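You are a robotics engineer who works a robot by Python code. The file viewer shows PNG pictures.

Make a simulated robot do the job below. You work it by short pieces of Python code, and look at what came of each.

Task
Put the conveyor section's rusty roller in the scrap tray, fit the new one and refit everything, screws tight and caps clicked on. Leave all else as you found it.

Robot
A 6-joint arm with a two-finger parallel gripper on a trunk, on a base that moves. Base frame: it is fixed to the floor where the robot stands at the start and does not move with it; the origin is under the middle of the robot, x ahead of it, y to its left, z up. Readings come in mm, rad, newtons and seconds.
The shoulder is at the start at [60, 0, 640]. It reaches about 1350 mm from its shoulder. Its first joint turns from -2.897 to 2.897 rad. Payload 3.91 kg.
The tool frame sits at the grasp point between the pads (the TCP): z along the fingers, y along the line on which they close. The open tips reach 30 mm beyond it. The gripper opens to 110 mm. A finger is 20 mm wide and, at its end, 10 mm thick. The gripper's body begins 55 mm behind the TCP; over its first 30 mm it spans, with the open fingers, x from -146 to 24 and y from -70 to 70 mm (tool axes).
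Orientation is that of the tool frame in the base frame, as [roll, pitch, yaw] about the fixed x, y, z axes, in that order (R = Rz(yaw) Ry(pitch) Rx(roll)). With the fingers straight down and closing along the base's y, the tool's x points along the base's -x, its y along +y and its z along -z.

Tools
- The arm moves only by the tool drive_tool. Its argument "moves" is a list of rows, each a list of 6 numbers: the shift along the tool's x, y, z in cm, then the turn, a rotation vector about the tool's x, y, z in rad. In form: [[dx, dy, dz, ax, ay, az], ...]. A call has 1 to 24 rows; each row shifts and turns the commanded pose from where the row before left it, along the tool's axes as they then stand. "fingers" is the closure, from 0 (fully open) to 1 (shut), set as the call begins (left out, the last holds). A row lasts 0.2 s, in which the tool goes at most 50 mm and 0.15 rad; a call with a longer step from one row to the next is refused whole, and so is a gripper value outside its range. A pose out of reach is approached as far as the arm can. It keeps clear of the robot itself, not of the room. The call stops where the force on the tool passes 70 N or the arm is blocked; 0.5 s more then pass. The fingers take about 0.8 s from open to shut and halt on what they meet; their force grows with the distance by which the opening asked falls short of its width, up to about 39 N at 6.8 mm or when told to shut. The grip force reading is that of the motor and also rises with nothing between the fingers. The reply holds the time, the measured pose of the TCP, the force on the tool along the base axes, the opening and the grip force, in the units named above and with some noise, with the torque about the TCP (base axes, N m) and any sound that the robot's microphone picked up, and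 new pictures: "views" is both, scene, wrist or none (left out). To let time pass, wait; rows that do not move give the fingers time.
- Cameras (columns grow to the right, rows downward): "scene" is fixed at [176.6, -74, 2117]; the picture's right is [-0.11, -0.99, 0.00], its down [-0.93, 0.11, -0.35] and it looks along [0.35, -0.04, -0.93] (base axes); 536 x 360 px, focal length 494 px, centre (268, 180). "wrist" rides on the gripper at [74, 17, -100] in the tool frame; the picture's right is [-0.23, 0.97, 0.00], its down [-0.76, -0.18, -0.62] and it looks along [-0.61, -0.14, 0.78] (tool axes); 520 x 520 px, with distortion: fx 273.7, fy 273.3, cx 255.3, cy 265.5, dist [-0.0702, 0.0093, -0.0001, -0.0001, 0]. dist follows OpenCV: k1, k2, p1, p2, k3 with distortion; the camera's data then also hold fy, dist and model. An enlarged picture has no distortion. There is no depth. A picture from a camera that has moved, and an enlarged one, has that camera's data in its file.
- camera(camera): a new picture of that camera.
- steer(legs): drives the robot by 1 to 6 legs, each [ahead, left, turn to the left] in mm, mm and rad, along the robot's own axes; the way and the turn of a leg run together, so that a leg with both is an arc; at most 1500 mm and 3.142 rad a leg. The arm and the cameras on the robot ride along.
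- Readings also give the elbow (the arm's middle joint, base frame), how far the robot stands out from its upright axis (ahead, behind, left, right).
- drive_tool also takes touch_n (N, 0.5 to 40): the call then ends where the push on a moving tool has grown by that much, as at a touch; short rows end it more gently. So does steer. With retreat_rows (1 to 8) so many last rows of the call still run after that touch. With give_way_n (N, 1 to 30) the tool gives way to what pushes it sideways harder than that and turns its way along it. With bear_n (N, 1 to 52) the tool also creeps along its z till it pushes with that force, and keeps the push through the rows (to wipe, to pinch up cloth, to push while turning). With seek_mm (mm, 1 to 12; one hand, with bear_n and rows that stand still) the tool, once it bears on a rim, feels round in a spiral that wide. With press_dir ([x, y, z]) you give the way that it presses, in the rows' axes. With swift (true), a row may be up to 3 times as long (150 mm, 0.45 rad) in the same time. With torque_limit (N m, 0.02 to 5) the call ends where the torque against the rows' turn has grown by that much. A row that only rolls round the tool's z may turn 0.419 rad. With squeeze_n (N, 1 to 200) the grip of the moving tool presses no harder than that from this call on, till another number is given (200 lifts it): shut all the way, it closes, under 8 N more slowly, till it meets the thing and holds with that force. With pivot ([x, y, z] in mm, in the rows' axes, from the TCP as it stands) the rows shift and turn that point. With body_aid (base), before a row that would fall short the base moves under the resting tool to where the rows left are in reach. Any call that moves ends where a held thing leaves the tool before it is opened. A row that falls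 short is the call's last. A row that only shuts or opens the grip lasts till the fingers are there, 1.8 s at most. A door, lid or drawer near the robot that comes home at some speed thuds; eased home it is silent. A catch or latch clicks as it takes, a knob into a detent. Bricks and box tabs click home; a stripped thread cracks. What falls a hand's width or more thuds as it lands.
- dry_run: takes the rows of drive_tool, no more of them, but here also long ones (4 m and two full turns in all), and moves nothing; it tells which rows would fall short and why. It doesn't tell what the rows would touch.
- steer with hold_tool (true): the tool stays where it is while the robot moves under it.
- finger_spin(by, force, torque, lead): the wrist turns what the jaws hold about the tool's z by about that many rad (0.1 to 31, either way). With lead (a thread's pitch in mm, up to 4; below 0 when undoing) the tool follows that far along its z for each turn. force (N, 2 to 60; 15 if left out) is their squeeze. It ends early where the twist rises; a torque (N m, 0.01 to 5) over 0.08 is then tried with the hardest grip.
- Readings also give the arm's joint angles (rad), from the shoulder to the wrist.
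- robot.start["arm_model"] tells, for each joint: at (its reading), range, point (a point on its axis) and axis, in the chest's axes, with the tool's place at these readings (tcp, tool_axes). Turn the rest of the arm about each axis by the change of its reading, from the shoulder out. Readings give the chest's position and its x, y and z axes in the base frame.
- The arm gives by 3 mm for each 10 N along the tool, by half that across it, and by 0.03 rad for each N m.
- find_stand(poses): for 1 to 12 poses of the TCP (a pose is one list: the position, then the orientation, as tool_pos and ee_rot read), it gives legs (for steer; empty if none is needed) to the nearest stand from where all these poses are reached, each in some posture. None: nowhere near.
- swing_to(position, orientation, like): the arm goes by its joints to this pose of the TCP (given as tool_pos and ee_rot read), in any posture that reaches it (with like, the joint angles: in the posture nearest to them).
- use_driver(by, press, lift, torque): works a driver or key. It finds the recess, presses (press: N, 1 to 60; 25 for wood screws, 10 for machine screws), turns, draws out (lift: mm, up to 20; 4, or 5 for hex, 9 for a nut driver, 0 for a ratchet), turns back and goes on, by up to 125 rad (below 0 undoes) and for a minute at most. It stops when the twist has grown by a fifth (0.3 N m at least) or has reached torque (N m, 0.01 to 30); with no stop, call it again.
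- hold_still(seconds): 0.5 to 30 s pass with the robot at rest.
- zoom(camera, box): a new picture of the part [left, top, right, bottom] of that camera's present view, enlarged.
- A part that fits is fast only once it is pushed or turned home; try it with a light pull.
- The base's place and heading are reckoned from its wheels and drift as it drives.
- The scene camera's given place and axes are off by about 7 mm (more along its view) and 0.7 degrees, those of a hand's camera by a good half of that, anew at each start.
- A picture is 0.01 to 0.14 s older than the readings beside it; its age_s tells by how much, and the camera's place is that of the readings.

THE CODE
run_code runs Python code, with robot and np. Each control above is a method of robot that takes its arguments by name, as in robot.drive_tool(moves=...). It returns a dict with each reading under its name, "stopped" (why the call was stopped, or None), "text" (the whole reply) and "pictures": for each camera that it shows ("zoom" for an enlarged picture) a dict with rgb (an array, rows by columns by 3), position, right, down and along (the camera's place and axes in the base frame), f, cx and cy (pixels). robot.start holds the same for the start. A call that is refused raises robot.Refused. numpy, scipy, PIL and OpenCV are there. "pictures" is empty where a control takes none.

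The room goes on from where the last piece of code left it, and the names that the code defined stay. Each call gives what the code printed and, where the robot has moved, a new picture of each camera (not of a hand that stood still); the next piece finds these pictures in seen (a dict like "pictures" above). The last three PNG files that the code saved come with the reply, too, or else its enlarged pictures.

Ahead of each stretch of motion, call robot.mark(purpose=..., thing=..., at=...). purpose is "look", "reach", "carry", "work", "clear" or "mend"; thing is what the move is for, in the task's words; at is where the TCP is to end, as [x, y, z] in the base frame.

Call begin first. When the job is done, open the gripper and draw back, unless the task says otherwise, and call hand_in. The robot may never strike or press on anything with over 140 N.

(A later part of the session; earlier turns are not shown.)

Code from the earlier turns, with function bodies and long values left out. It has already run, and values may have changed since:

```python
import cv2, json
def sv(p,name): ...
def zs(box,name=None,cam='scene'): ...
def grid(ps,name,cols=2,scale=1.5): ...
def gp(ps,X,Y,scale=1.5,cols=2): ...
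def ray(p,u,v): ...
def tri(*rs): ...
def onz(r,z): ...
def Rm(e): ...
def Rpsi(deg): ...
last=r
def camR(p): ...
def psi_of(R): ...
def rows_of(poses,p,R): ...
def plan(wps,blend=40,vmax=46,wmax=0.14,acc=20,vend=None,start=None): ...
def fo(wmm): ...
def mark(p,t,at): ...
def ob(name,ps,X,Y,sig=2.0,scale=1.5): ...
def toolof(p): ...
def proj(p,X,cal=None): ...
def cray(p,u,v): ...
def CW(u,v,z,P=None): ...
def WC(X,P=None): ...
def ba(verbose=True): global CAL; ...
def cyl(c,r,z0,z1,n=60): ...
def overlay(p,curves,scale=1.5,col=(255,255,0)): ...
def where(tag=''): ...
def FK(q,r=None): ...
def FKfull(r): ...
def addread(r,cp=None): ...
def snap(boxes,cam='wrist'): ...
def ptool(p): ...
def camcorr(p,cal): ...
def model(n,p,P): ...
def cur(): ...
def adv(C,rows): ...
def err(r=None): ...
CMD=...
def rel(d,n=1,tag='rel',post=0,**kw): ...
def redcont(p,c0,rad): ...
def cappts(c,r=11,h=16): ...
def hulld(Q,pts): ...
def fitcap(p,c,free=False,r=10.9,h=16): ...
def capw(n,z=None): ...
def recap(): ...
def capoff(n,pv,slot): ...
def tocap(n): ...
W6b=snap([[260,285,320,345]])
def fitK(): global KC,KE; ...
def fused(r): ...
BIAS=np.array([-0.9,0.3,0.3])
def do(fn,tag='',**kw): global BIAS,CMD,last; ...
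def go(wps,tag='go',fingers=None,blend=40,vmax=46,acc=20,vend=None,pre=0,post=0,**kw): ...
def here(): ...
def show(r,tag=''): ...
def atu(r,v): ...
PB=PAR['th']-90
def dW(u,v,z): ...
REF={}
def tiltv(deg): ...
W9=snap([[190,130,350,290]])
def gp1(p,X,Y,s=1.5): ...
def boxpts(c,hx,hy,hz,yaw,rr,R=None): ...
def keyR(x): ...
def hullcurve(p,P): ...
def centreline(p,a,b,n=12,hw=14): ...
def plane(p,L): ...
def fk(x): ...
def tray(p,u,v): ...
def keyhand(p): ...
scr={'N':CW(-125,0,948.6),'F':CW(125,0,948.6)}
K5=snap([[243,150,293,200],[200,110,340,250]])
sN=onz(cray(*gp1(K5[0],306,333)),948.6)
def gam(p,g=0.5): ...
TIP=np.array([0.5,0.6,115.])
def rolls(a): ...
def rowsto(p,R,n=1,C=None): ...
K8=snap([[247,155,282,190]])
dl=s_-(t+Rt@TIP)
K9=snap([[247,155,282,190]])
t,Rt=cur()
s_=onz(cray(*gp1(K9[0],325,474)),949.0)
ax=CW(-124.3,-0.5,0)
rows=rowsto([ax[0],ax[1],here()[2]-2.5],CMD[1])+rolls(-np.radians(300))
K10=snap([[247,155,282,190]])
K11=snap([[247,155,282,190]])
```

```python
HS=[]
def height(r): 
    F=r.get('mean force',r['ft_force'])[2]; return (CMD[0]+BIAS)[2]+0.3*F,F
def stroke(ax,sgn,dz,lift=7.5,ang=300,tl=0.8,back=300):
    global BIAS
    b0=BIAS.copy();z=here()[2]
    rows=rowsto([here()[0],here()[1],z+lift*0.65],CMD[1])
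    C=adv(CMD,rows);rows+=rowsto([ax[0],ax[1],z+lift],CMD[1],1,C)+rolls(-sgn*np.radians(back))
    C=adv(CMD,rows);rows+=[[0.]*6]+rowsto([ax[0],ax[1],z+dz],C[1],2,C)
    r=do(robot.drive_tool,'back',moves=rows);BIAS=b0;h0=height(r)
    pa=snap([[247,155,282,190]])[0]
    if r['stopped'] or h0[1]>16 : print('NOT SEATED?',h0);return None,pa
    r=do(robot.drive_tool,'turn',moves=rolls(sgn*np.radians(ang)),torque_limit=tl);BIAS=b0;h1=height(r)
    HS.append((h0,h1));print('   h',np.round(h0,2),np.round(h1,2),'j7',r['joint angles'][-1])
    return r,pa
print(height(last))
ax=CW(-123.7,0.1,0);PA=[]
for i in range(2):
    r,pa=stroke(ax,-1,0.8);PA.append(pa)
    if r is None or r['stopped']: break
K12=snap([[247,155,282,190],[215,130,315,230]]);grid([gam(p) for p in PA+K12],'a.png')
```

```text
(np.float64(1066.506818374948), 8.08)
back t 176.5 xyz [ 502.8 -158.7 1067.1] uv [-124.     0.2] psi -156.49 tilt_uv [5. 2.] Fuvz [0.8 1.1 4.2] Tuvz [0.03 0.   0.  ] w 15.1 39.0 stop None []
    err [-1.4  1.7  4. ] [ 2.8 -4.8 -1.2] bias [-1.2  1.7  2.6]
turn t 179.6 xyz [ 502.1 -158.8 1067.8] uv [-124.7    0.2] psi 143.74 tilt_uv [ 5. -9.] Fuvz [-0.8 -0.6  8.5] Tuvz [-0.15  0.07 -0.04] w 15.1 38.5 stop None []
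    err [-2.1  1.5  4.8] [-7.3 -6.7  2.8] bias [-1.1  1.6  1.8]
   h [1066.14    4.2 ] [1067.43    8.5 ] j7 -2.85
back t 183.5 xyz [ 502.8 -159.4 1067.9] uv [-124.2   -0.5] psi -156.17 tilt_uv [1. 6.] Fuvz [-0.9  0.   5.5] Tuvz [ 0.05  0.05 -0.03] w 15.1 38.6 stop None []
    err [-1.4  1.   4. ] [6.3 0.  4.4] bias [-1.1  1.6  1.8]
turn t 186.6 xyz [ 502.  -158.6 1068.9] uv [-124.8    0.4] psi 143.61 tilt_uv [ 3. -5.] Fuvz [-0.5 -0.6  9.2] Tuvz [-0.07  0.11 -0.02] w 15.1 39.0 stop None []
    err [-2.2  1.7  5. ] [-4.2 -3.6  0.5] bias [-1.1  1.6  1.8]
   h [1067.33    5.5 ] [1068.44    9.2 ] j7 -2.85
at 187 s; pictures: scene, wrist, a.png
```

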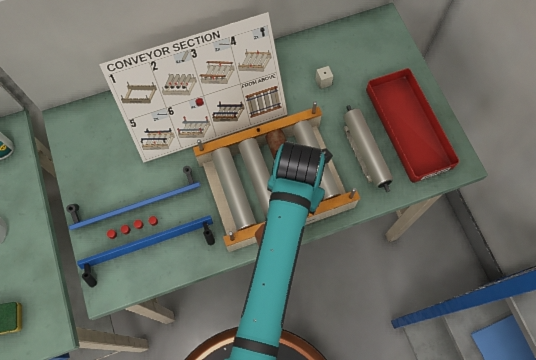

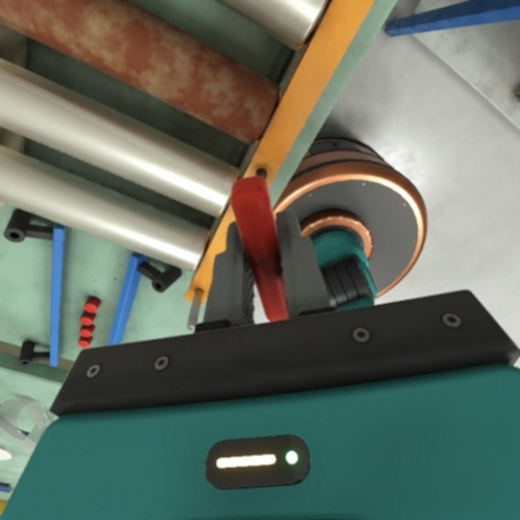

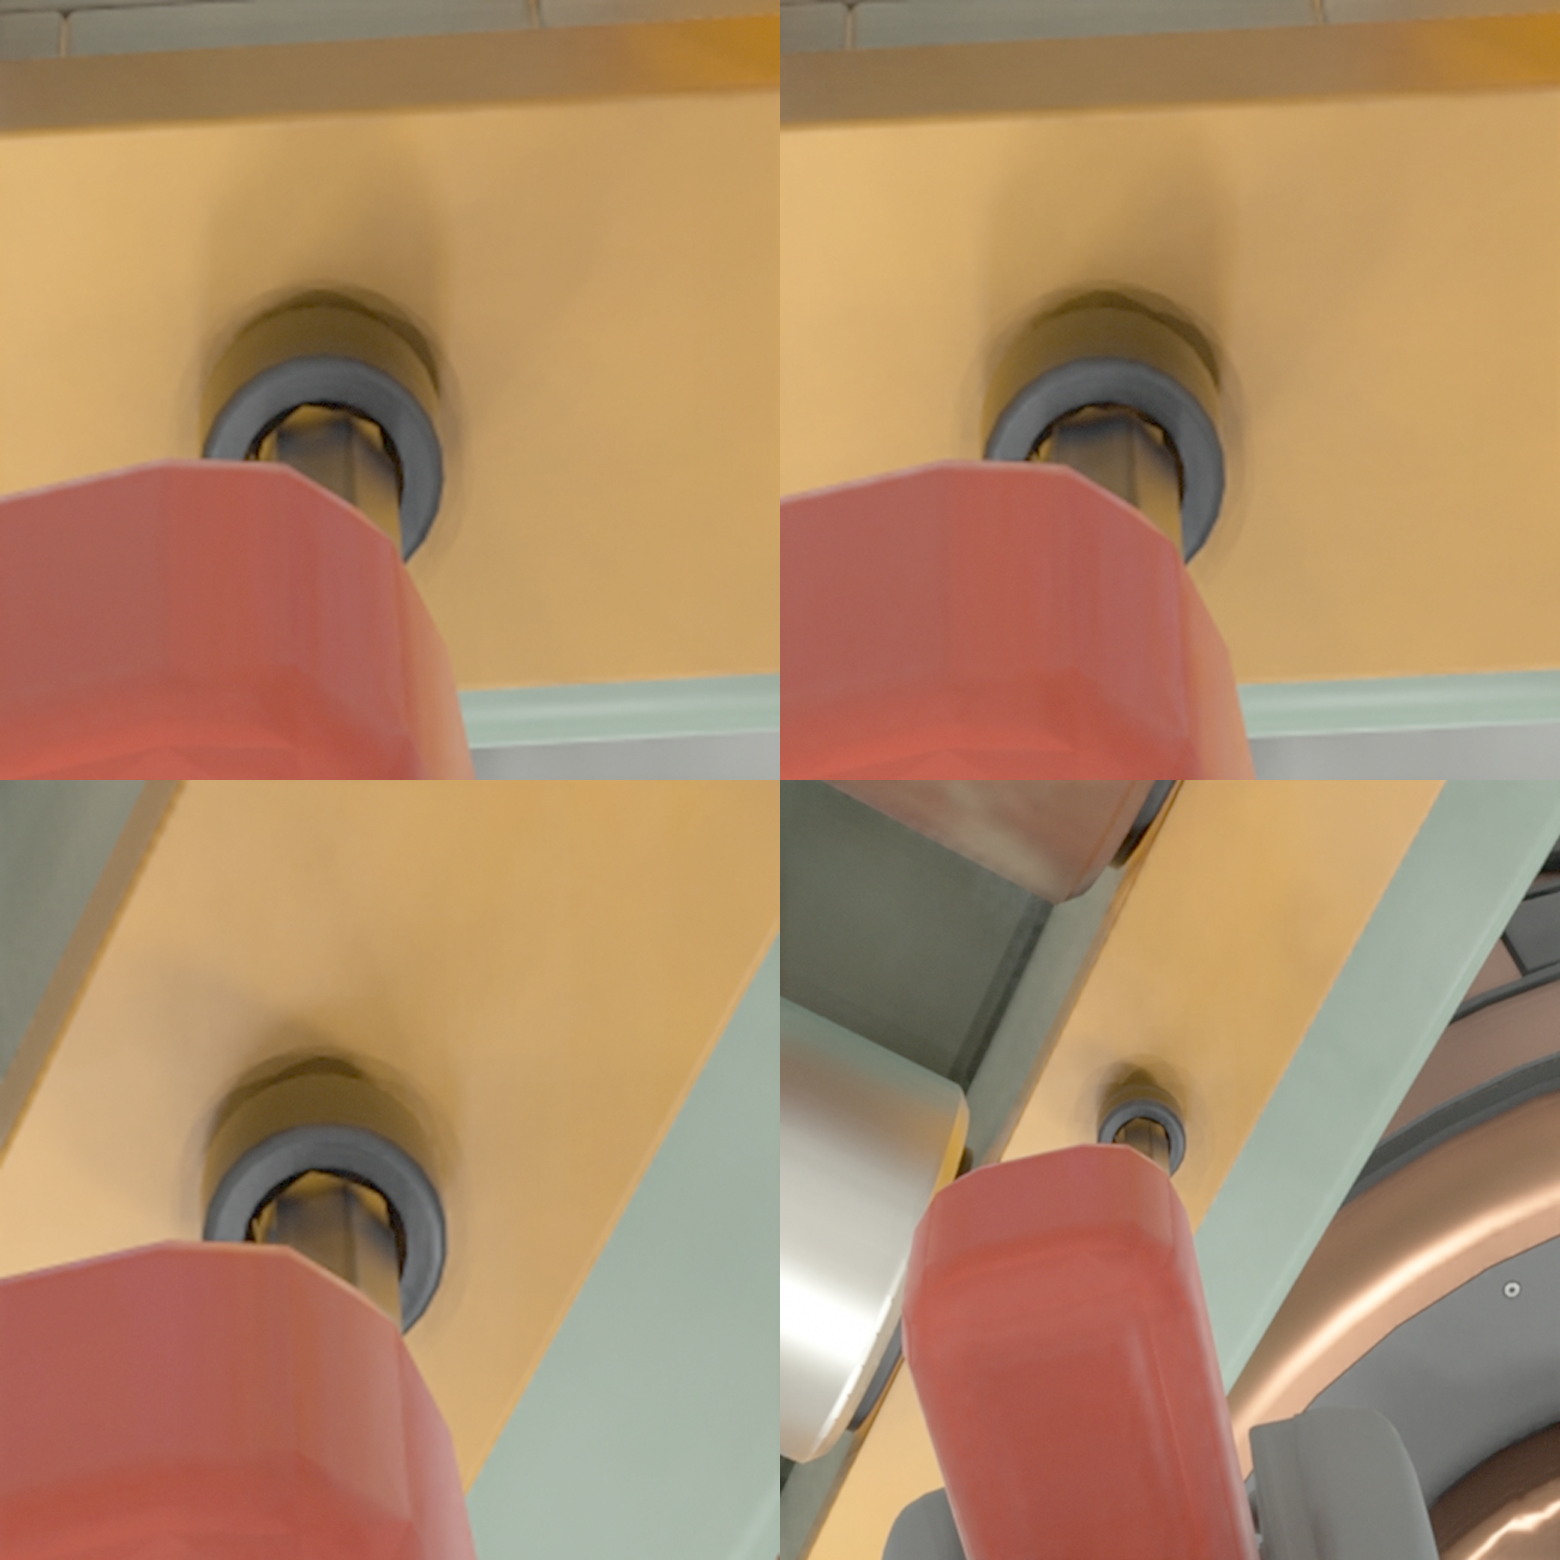

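```python
import io,contextlib
def runout(ax,nmax,hprev):
    PA=[]
    for i in range(nmax):
        buf=io.StringIO()
        with contextlib.redirect_stdout(buf):
            dz=(hprev-1.6)-here()[2]
            r,pa=stroke(ax,-1,dz)
        PA.append(pa);txt=buf.getvalue()
        if r is None or r['stopped']: print(txt);break
        h0,h1=HS[-1];print(i,np.round(h0,2),np.round(h1,2),'z',cur()[0][2].round(1),'Tz',r['torque'][2],[l for l in txt.split('\n') if 'heard' in l])
        if h1[0]-hprev<0.35 or h0[1]<1.5: print(txt);break
        hprev=h1[0]
    return PA
PA=runout(ax,12,HS[-1][1][0])
K12=snap([[247,155,282,190],[215,130,315,230]]);grid([gam(p) for p in PA[-2:]+K12],'a.png')
```

```text
0 [1068.4    5.2] [1069.18    7.8 ] z 1070.0 Tz 0.04 []
1 [1069.65    6.9 ] [1069.2    5.4] z 1069.8 Tz -0.02 []
back t 197.8 xyz [ 501.8 -158.8 1069.9] uv [-125.     0.4] psi -156.21 tilt_uv [ 1. -2.] Fuvz [-0.3 -0.3  6.9] Tuvz [-0.01  0.1   0.  ] w 15.1 39.3 stop None []
    err [-2.4  1.6  4.1] [-1.3 -1.8  3.7] bias [-1.1  1.6  1.8]
turn t 200.9 xyz [ 502.1 -159.  1069.8] uv [-124.8    0.1] psi 143.57 tilt_uv [ 5. -3.] Fuvz [0.1 0.2 5.4] Tuvz [-0.03  0.02 -0.02] w 15.1 38.9 stop None []
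    err [-2.2  1.4  4. ] [-1.4 -5.  -0.1] bias [-1.1  1.6  1.8]
   h [1069.65    6.9 ] [1069.2    5.4] j7 -2.852
at 201 s; pictures: scene, wrist, a.png
```

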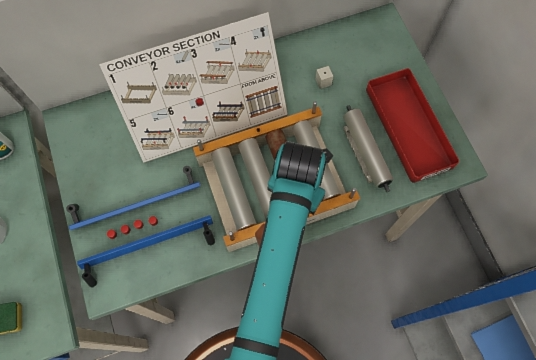

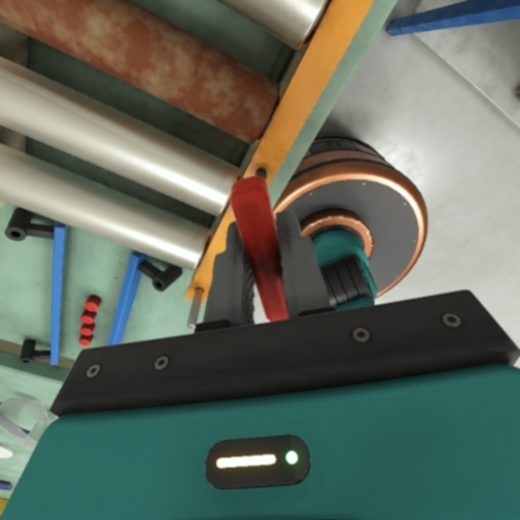

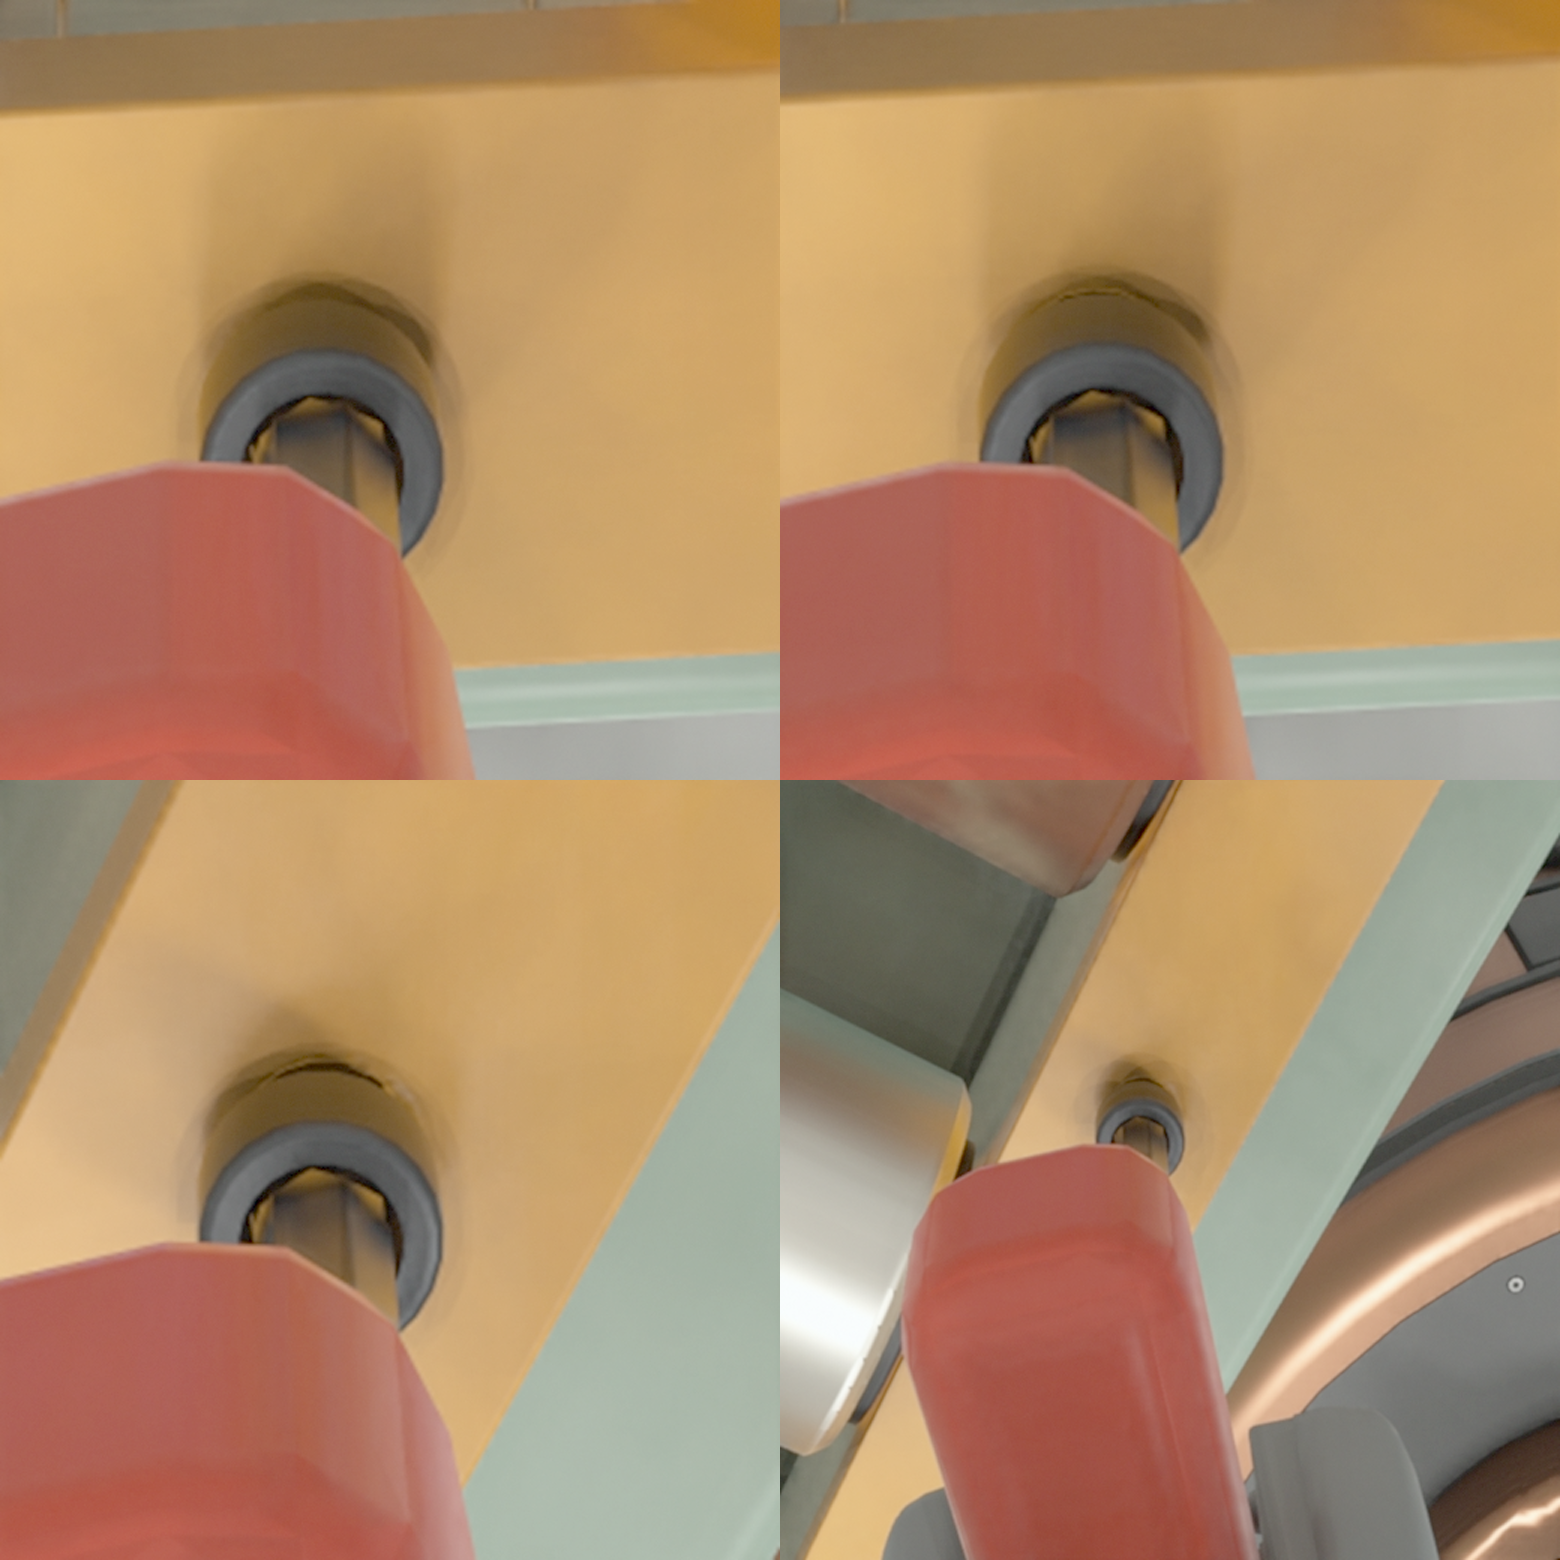

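```python
def topview(p,c,half=7,n=420,g=0.45):
    s=np.linspace(-half,half,n);Ux,Vx=np.meshgrid(s,s)
    X=c+(-Vx.reshape(-1,1))*dW(1,0,0)+(-Ux.reshape(-1,1))*dW(0,1,0)   # up=+u, right=-v
    q=proj(p,X).reshape(n,n,2).astype(np.float32)
    im=cv2.remap(p['rgb'],q[...,0],q[...,1],cv2.INTER_CUBIC)
    return (255*(im/255.)**g).astype(np.uint8)
cF=[onz(cray(*x),948.6) for x in (gp(W6b,397,391),gp1(W9[0],667,267),gp1(REF['gF'][2][0],615,177))]
print([WC(c) for c in cF])
grid([topview(W6b[0],cF[0]),topview(W9[0],cF[1]),topview(REF['gF'][2][0],cF[2]),topview(K5[0],sN)],'a.png')
```

```text
[array([125.15,  -0.42, 948.6 ]), array([124.95,   0.08, 948.6 ]), array([124.55,   0.39, 948.6 ])]
at 201 s; pictures: a.png
```

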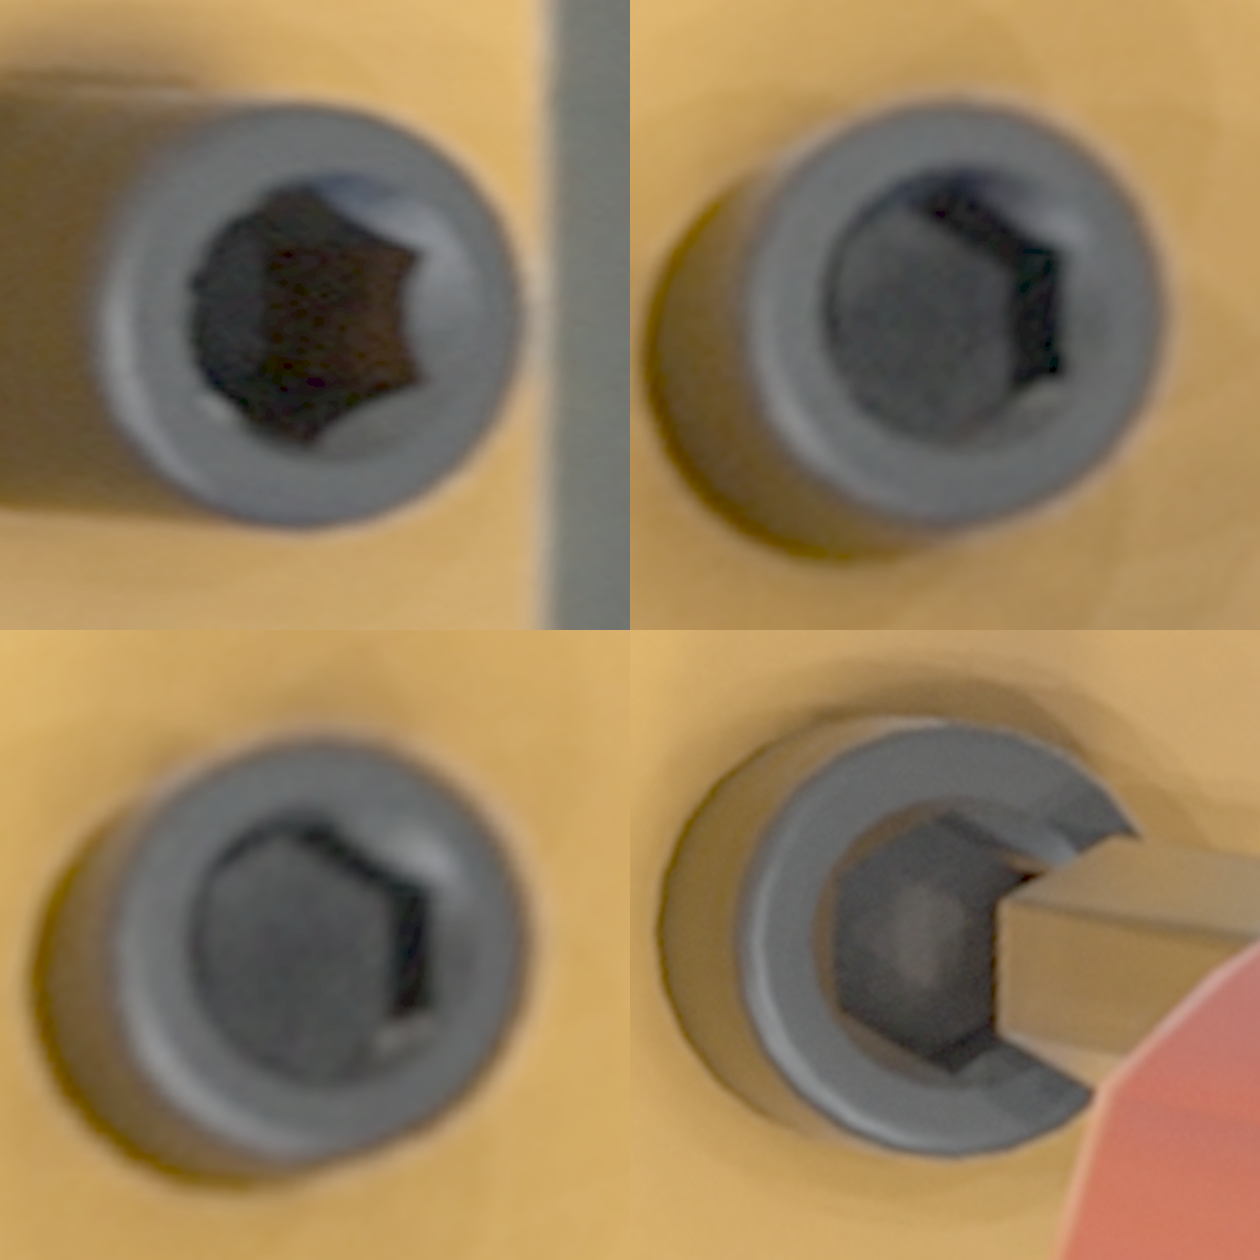

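```python
TIP=np.array([-0.7,0.5,119.])
def swingrows(p1,psi0,psi1,up,n,down=0):
    # lift, travel with the wrist winding, come down
    p0=here();poses=[(p0+[0,0,up*0.3]-BIAS,Rpsi(psi0)),(p0+[0,0,up*0.7]-BIAS,Rpsi(psi0))]
    w_=np.minimum(np.minimum(np.arange(n)+0.8,n-np.arange(n)-0.3),2.0);s=np.cumsum(w_)/w_.sum()
    for k in s:
        q=p0+(p1-p0)*k;q[2]=(p0[2]+up)*(1-k)+(p1[2]+down)*k
        poses.append((q-BIAS,Rpsi(psi0+(psi1-psi0)*k)))
    if down: poses+=[(p1+[0,0,down*0.35]-BIAS,Rpsi(psi1)),(p1-BIAS,Rpsi(psi1))]
    return rows_of(poses,*CMD)
ps0=psi_of(CMD[1]);ps1=PB-60
scr['F']=CW(124.9,0,948.6)
tg=scr['F']+[0,0,6]-Rpsi(ps1)@TIP
BIAS=np.array([-1.4,1.5,1.2])
rows=swingrows(tg,ps0,ps1,25,15,down=15);print(np.abs(rows).max(0))
mark('carry','hex key to screw (far)',tg)
do(robot.drive_tool,'tofar',moves=rows,swift=True);print(last['joint angles'])
K13=snap([[247,155,282,190]]);SN=snap([[280,205,310,225]],'scene');grid([gam(K13[0])]+SN,'a.png')
```

```text
[1.85 1.84 1.   0.   0.   0.36]
tofar t 205.2 xyz [ 745.6  -99.1 1074.5] uv [126.    0.5] psi -135.90 tilt_uv [4. 2.] Fuvz [ 0.7 -0.3 -0.7] Tuvz [0.01 0.03 0.02] w 15.1 38.4 stop None []
    err [-0.6  1.4  2.1] [ 2.7 -3.5  6.6] bias [-1.1  1.5  1.5]
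[0.145, 0.162, 0.0, 1.374, 0.003, 1.599, 2.227]
at 205 s; pictures: scene, wrist, a.png
```

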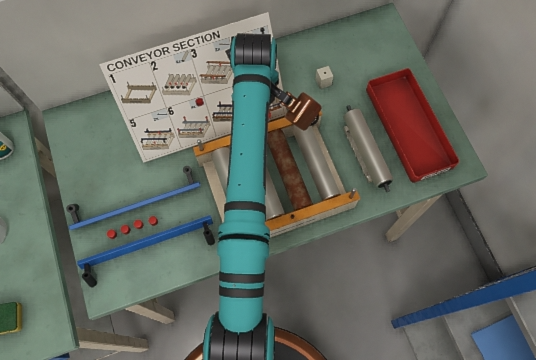

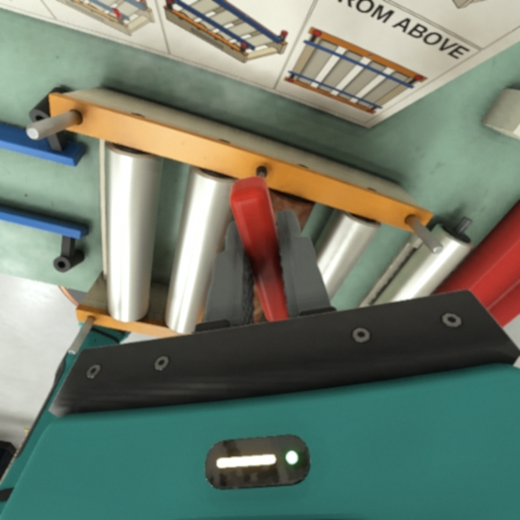

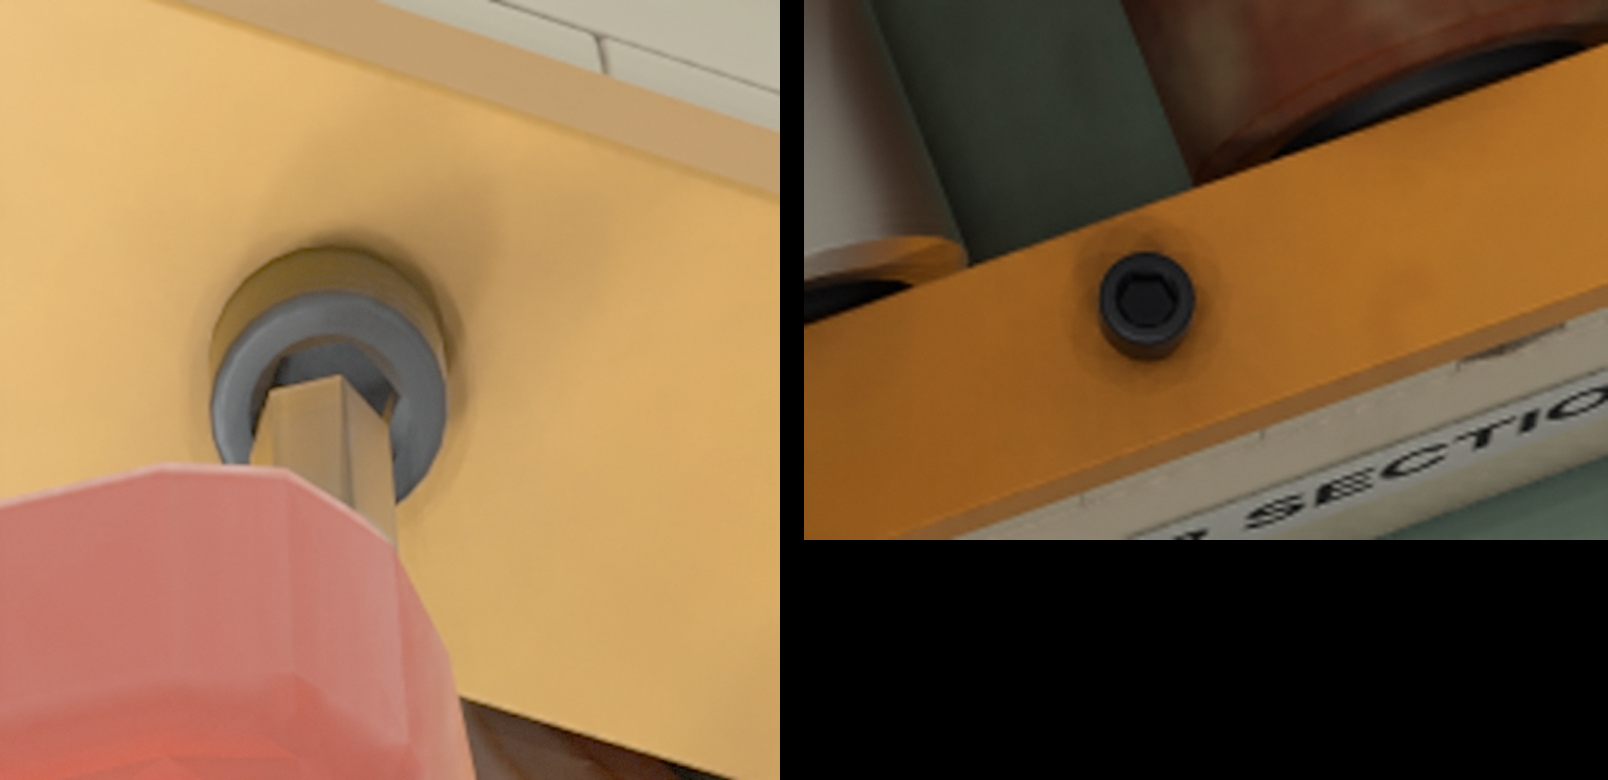

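```python
def tipat(p,X,Y,z=118.):
    o,d=tray(*gp1(p,X,Y));return o+d*(z-o[2])/d[2]-[2.5,0,0]
o,d=tray(*gp1(K12[0],321,458));print('head in hand',o+d*(117.2-o[2])/d[2],'tip before',tipat(K8[0],312,401),'now',tipat(K13[0],306,383))
TIP=tipat(K13[0],306,383)
t,Rt=cur();s_=onz(cray(*gp1(K13[0],328,404)),948.6);print(WC(s_),Rt.T@(s_-t))
dl=s_-(t+Rt@TIP);dl[2]=0;print(dl)
mark('work','screw (far)',here()+dl-[0,0,10])
rows=rowsto(here()+dl+[0,0,-3],CMD[1])+[[0,0,0.2,0,0,0]]*7
do(robot.drive_tool,'set',moves=rows,touch_n=7)
K14=snap([[247,155,282,190]]);grid([gam(K14[0])],'a.png')
```

```text
head in hand [  0.04   0.51 117.2 ] tip before [ -0.45   0.61 118.  ] now [  0.3    0.53 118.  ]
[126.07  -0.51 948.6 ] [ -0.98   0.8  125.9 ]
[-0.7  -1.06  0.  ]
set t 206.9 xyz [ 744.8 -100.3 1067.9] uv [124.9  -0.5] psi -136.33 tilt_uv [7. 6.] Fuvz [-0.5  0.   1.2] Tuvz [0.03 0.   0.  ] w 15.1 38.9 stop stopped in row 6: the force on the tool changed by as much as was asked []
    err [-0.7  1.3  1.5] [ 8.  -5.7 -0.9] bias [-1.1  1.5  1.5]
at 207 s; pictures: scene, wrist, a.png
```

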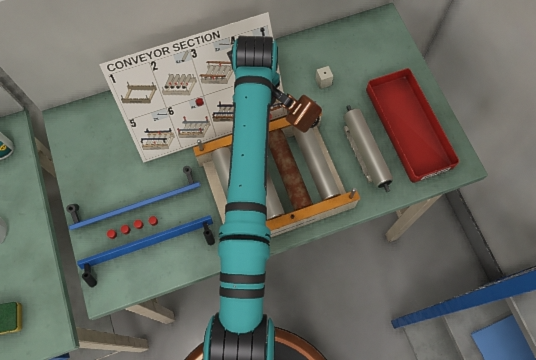

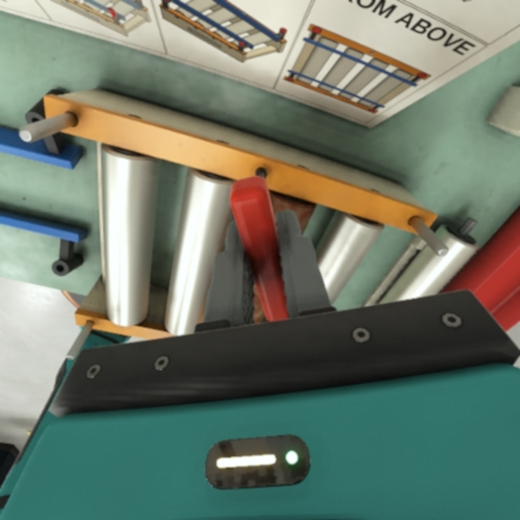

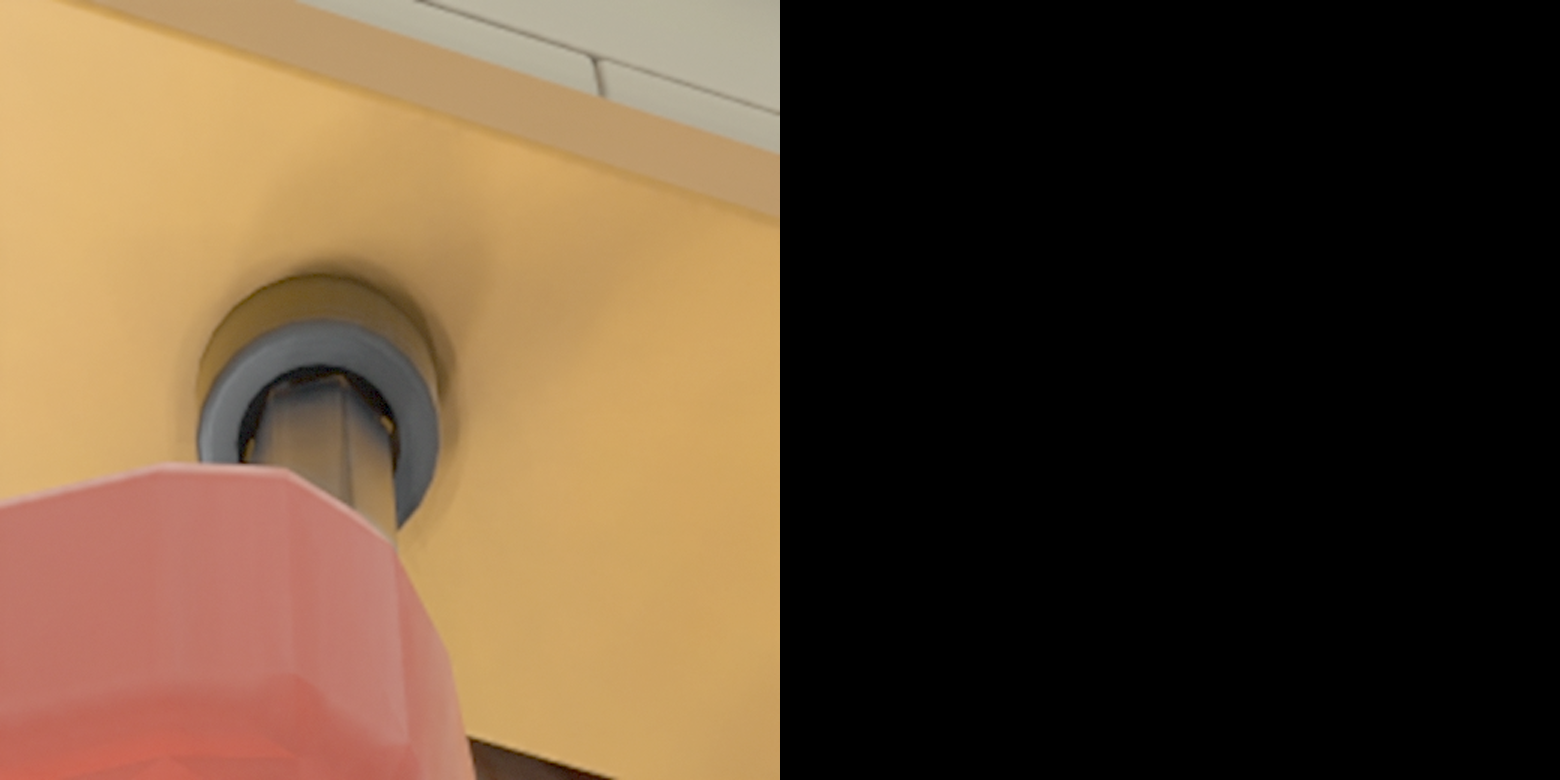

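```python
b0=BIAS.copy()
ax=cur()[0]+dW(0.7,0.5,0)
rows=rowsto([ax[0],ax[1],here()[2]-3.8],CMD[1],2)+[[0,0,0,0,0,-0.09]]*5+[[0,0,0,0,0,-0.04]]*10
r=do(robot.drive_tool,'seat',moves=rows,torque_limit=0.35);BIAS=b0
K15=snap([[247,155,282,190]]);grid([gam(K15[0])],'a.png')
```

```text
seat t 210.6 xyz [ 745.9  -99.8 1065.7] uv [126.1  -0.3] psi -87.70 tilt_uv [-6. -0.] Fuvz [-1.4  0.6  3.7] Tuvz [ 0.05  0.16 -0.01] w 15.1 39.3 stop None []
    err [-0.6  1.3  3.1] [-1.8  6.1 -2.1] bias [-0.9  1.4  2.1]
at 211 s; pictures: scene, wrist, a.png
```

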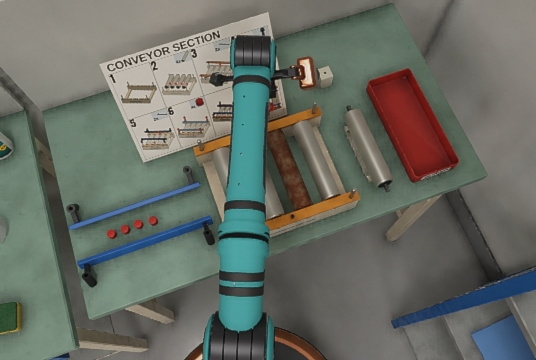

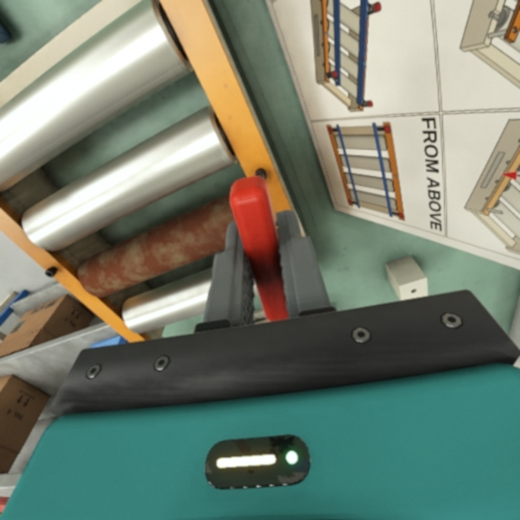

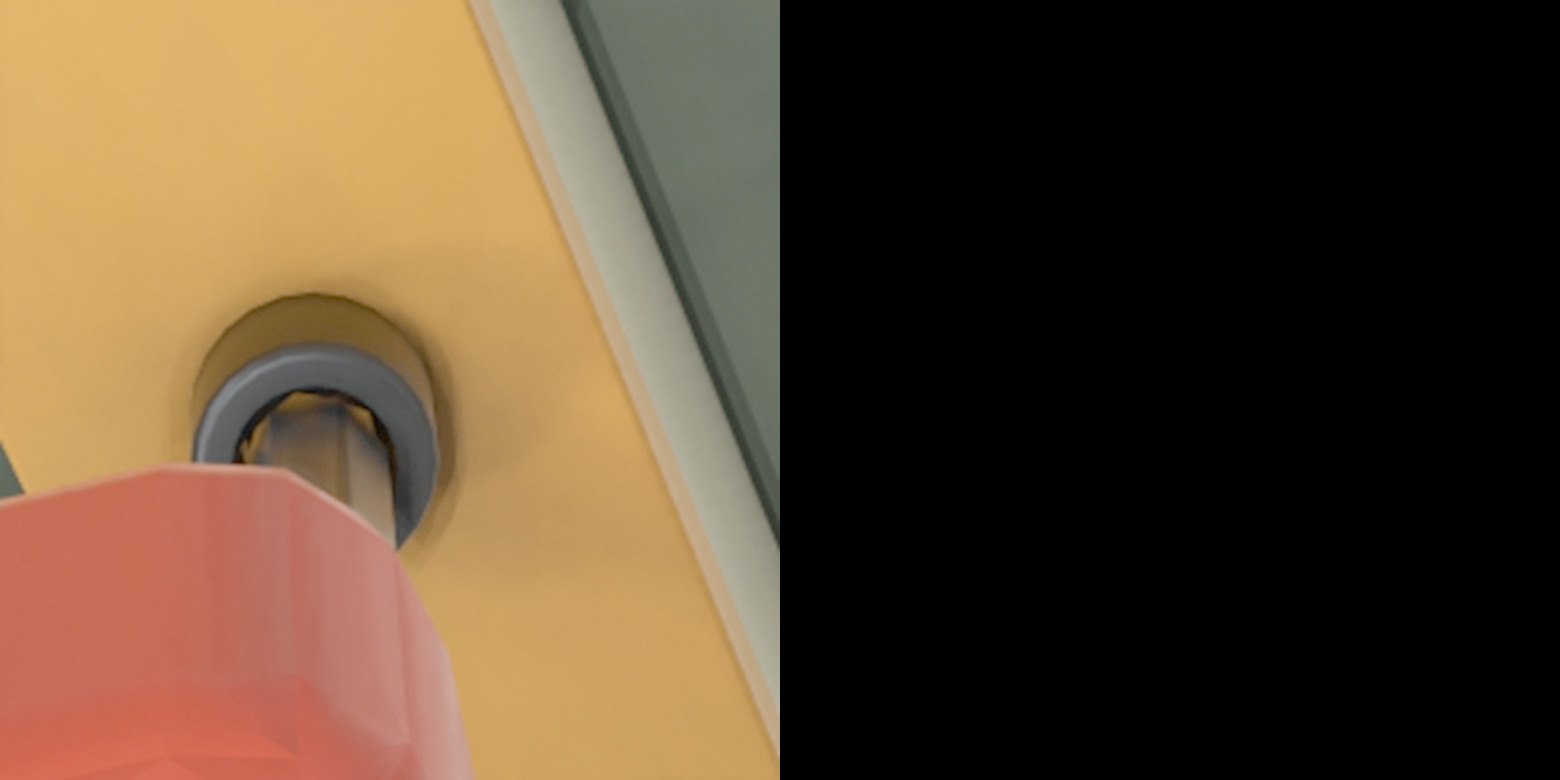

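```python
c14=onz(cray(*gp1(K14[0],319,434)),948.6);c15=onz(cray(*gp1(K15[0],316,456)),948.6);print(WC(c14),WC(c15))
c13=onz(cray(*gp1(K13[0],328,404)),948.6);c11=onz(cray(*gp1(K11[0],327,468)),950)
grid([topview(K13[0],c13),topview(K14[0],c14),topview(K15[0],c15),topview(K11[0],c11)],'a.png')
```

```text
[126.27  -0.01 948.6 ] [125.74  -0.17 948.6 ]
at 211 s; pictures: a.png
```

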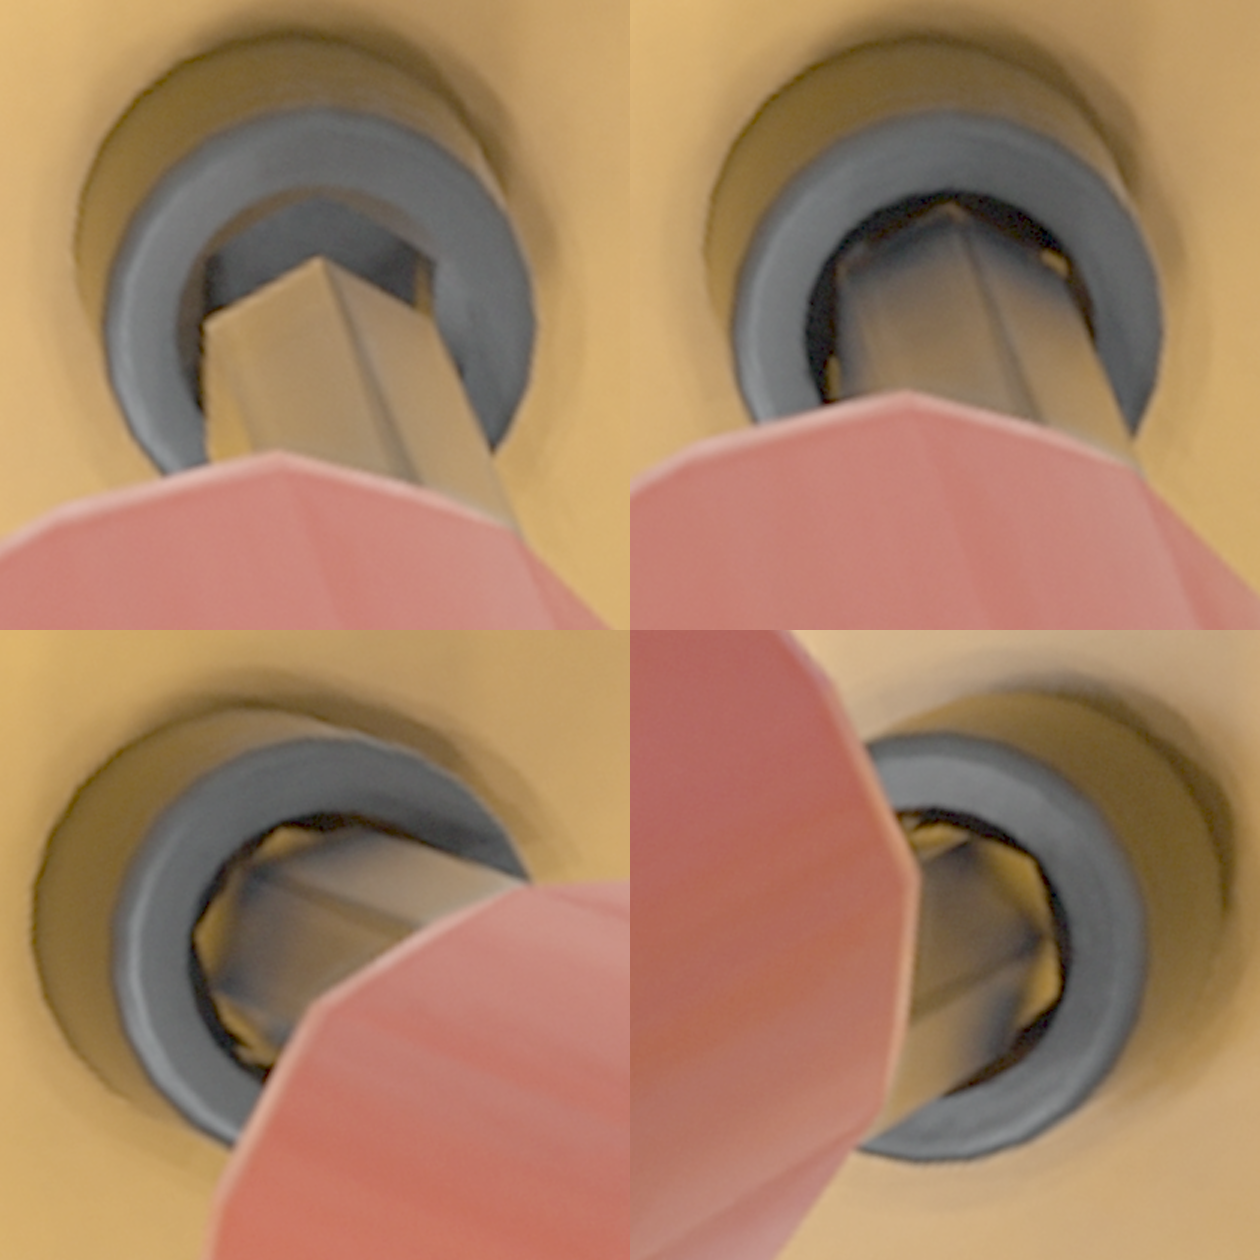

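```python
ax=cur()[0]+dW(-0.8,0.2,0);b0=BIAS.copy()
rows=rowsto([ax[0],ax[1],here()[2]-0.6],CMD[1])+rolls(-2.85-last['joint angles'][-1])
r=do(robot.drive_tool,'turn',moves=rows,torque_limit=0.8);BIAS=b0;print(height(r),r['joint angles'])
ax=CW(125.4,-0.1,0)
PA=runout(ax,5,height(r)[0])
K16=snap([[247,155,282,190],[215,130,315,230]]);grid([gam(p) for p in PA[-2:]+K16],'a.png')
```

```text
turn t 213.6 xyz [ 744.3 -101.2 1066.4] uv [124.2  -1.3] psi 155.23 tilt_uv [10.  0.] Fuvz [1.1 0.8 6.6] Tuvz [-0.   -0.1   0.02] w 15.1 39.2 stop None []
    err [-1.9  0.   4.4] [ 2.4 -9.3  1.9] bias [-1.1  1.5  1.5]
(np.float64(1065.494900463303), 6.6) [0.147, 0.159, 0.0, 1.393, 0.003, 1.576, -2.857]
0 [1065.39    5.  ] [1066.17    7.6 ] z 1067.5 Tz -0.02 []
1 [1065.92    4.5 ] [1067.3    9.1] z 1067.7 Tz -0.03 []
2 [1067.23    5.1 ] [1067.95    7.5 ] z 1069.1 Tz -0.01 []
3 [1067.76    4.7 ] [1068.6    7.5] z 1070.1 Tz -0.01 []
4 [1068.11    3.7 ] [1068.35    4.5 ] z 1070.2 Tz -0.03 []
back t 246.8 xyz [ 745.2  -99.2 1069.6] uv [125.6   0.5] psi -144.70 tilt_uv [ 2. -5.] Fuvz [-0.8 -1.6  3.7] Tuvz [-0.15  0.03  0.  ] w 15.1 38.8 stop None []
    err [-1.1  2.1  4.1] [-4.1 -3.4  3. ] bias [-1.1  1.7  2.4]
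turn t 250.0 xyz [ 745.   -99.5 1070.2] uv [125.3   0.2] psi 154.90 tilt_uv [ 5. -2.] Fuvz [0.1 0.3 4.5] Tuvz [ 0.01  0.01 -0.03] w 15.1 38.9 stop None []
    err [-1.3  1.7  4.7] [-0.6 -5.  -4. ] bias [-1.2  1.5  2.6]
   h [1068.11    3.7 ] [1068.35    4.5 ] j7 -2.848
at 250 s; pictures: scene, wrist, a.png
```

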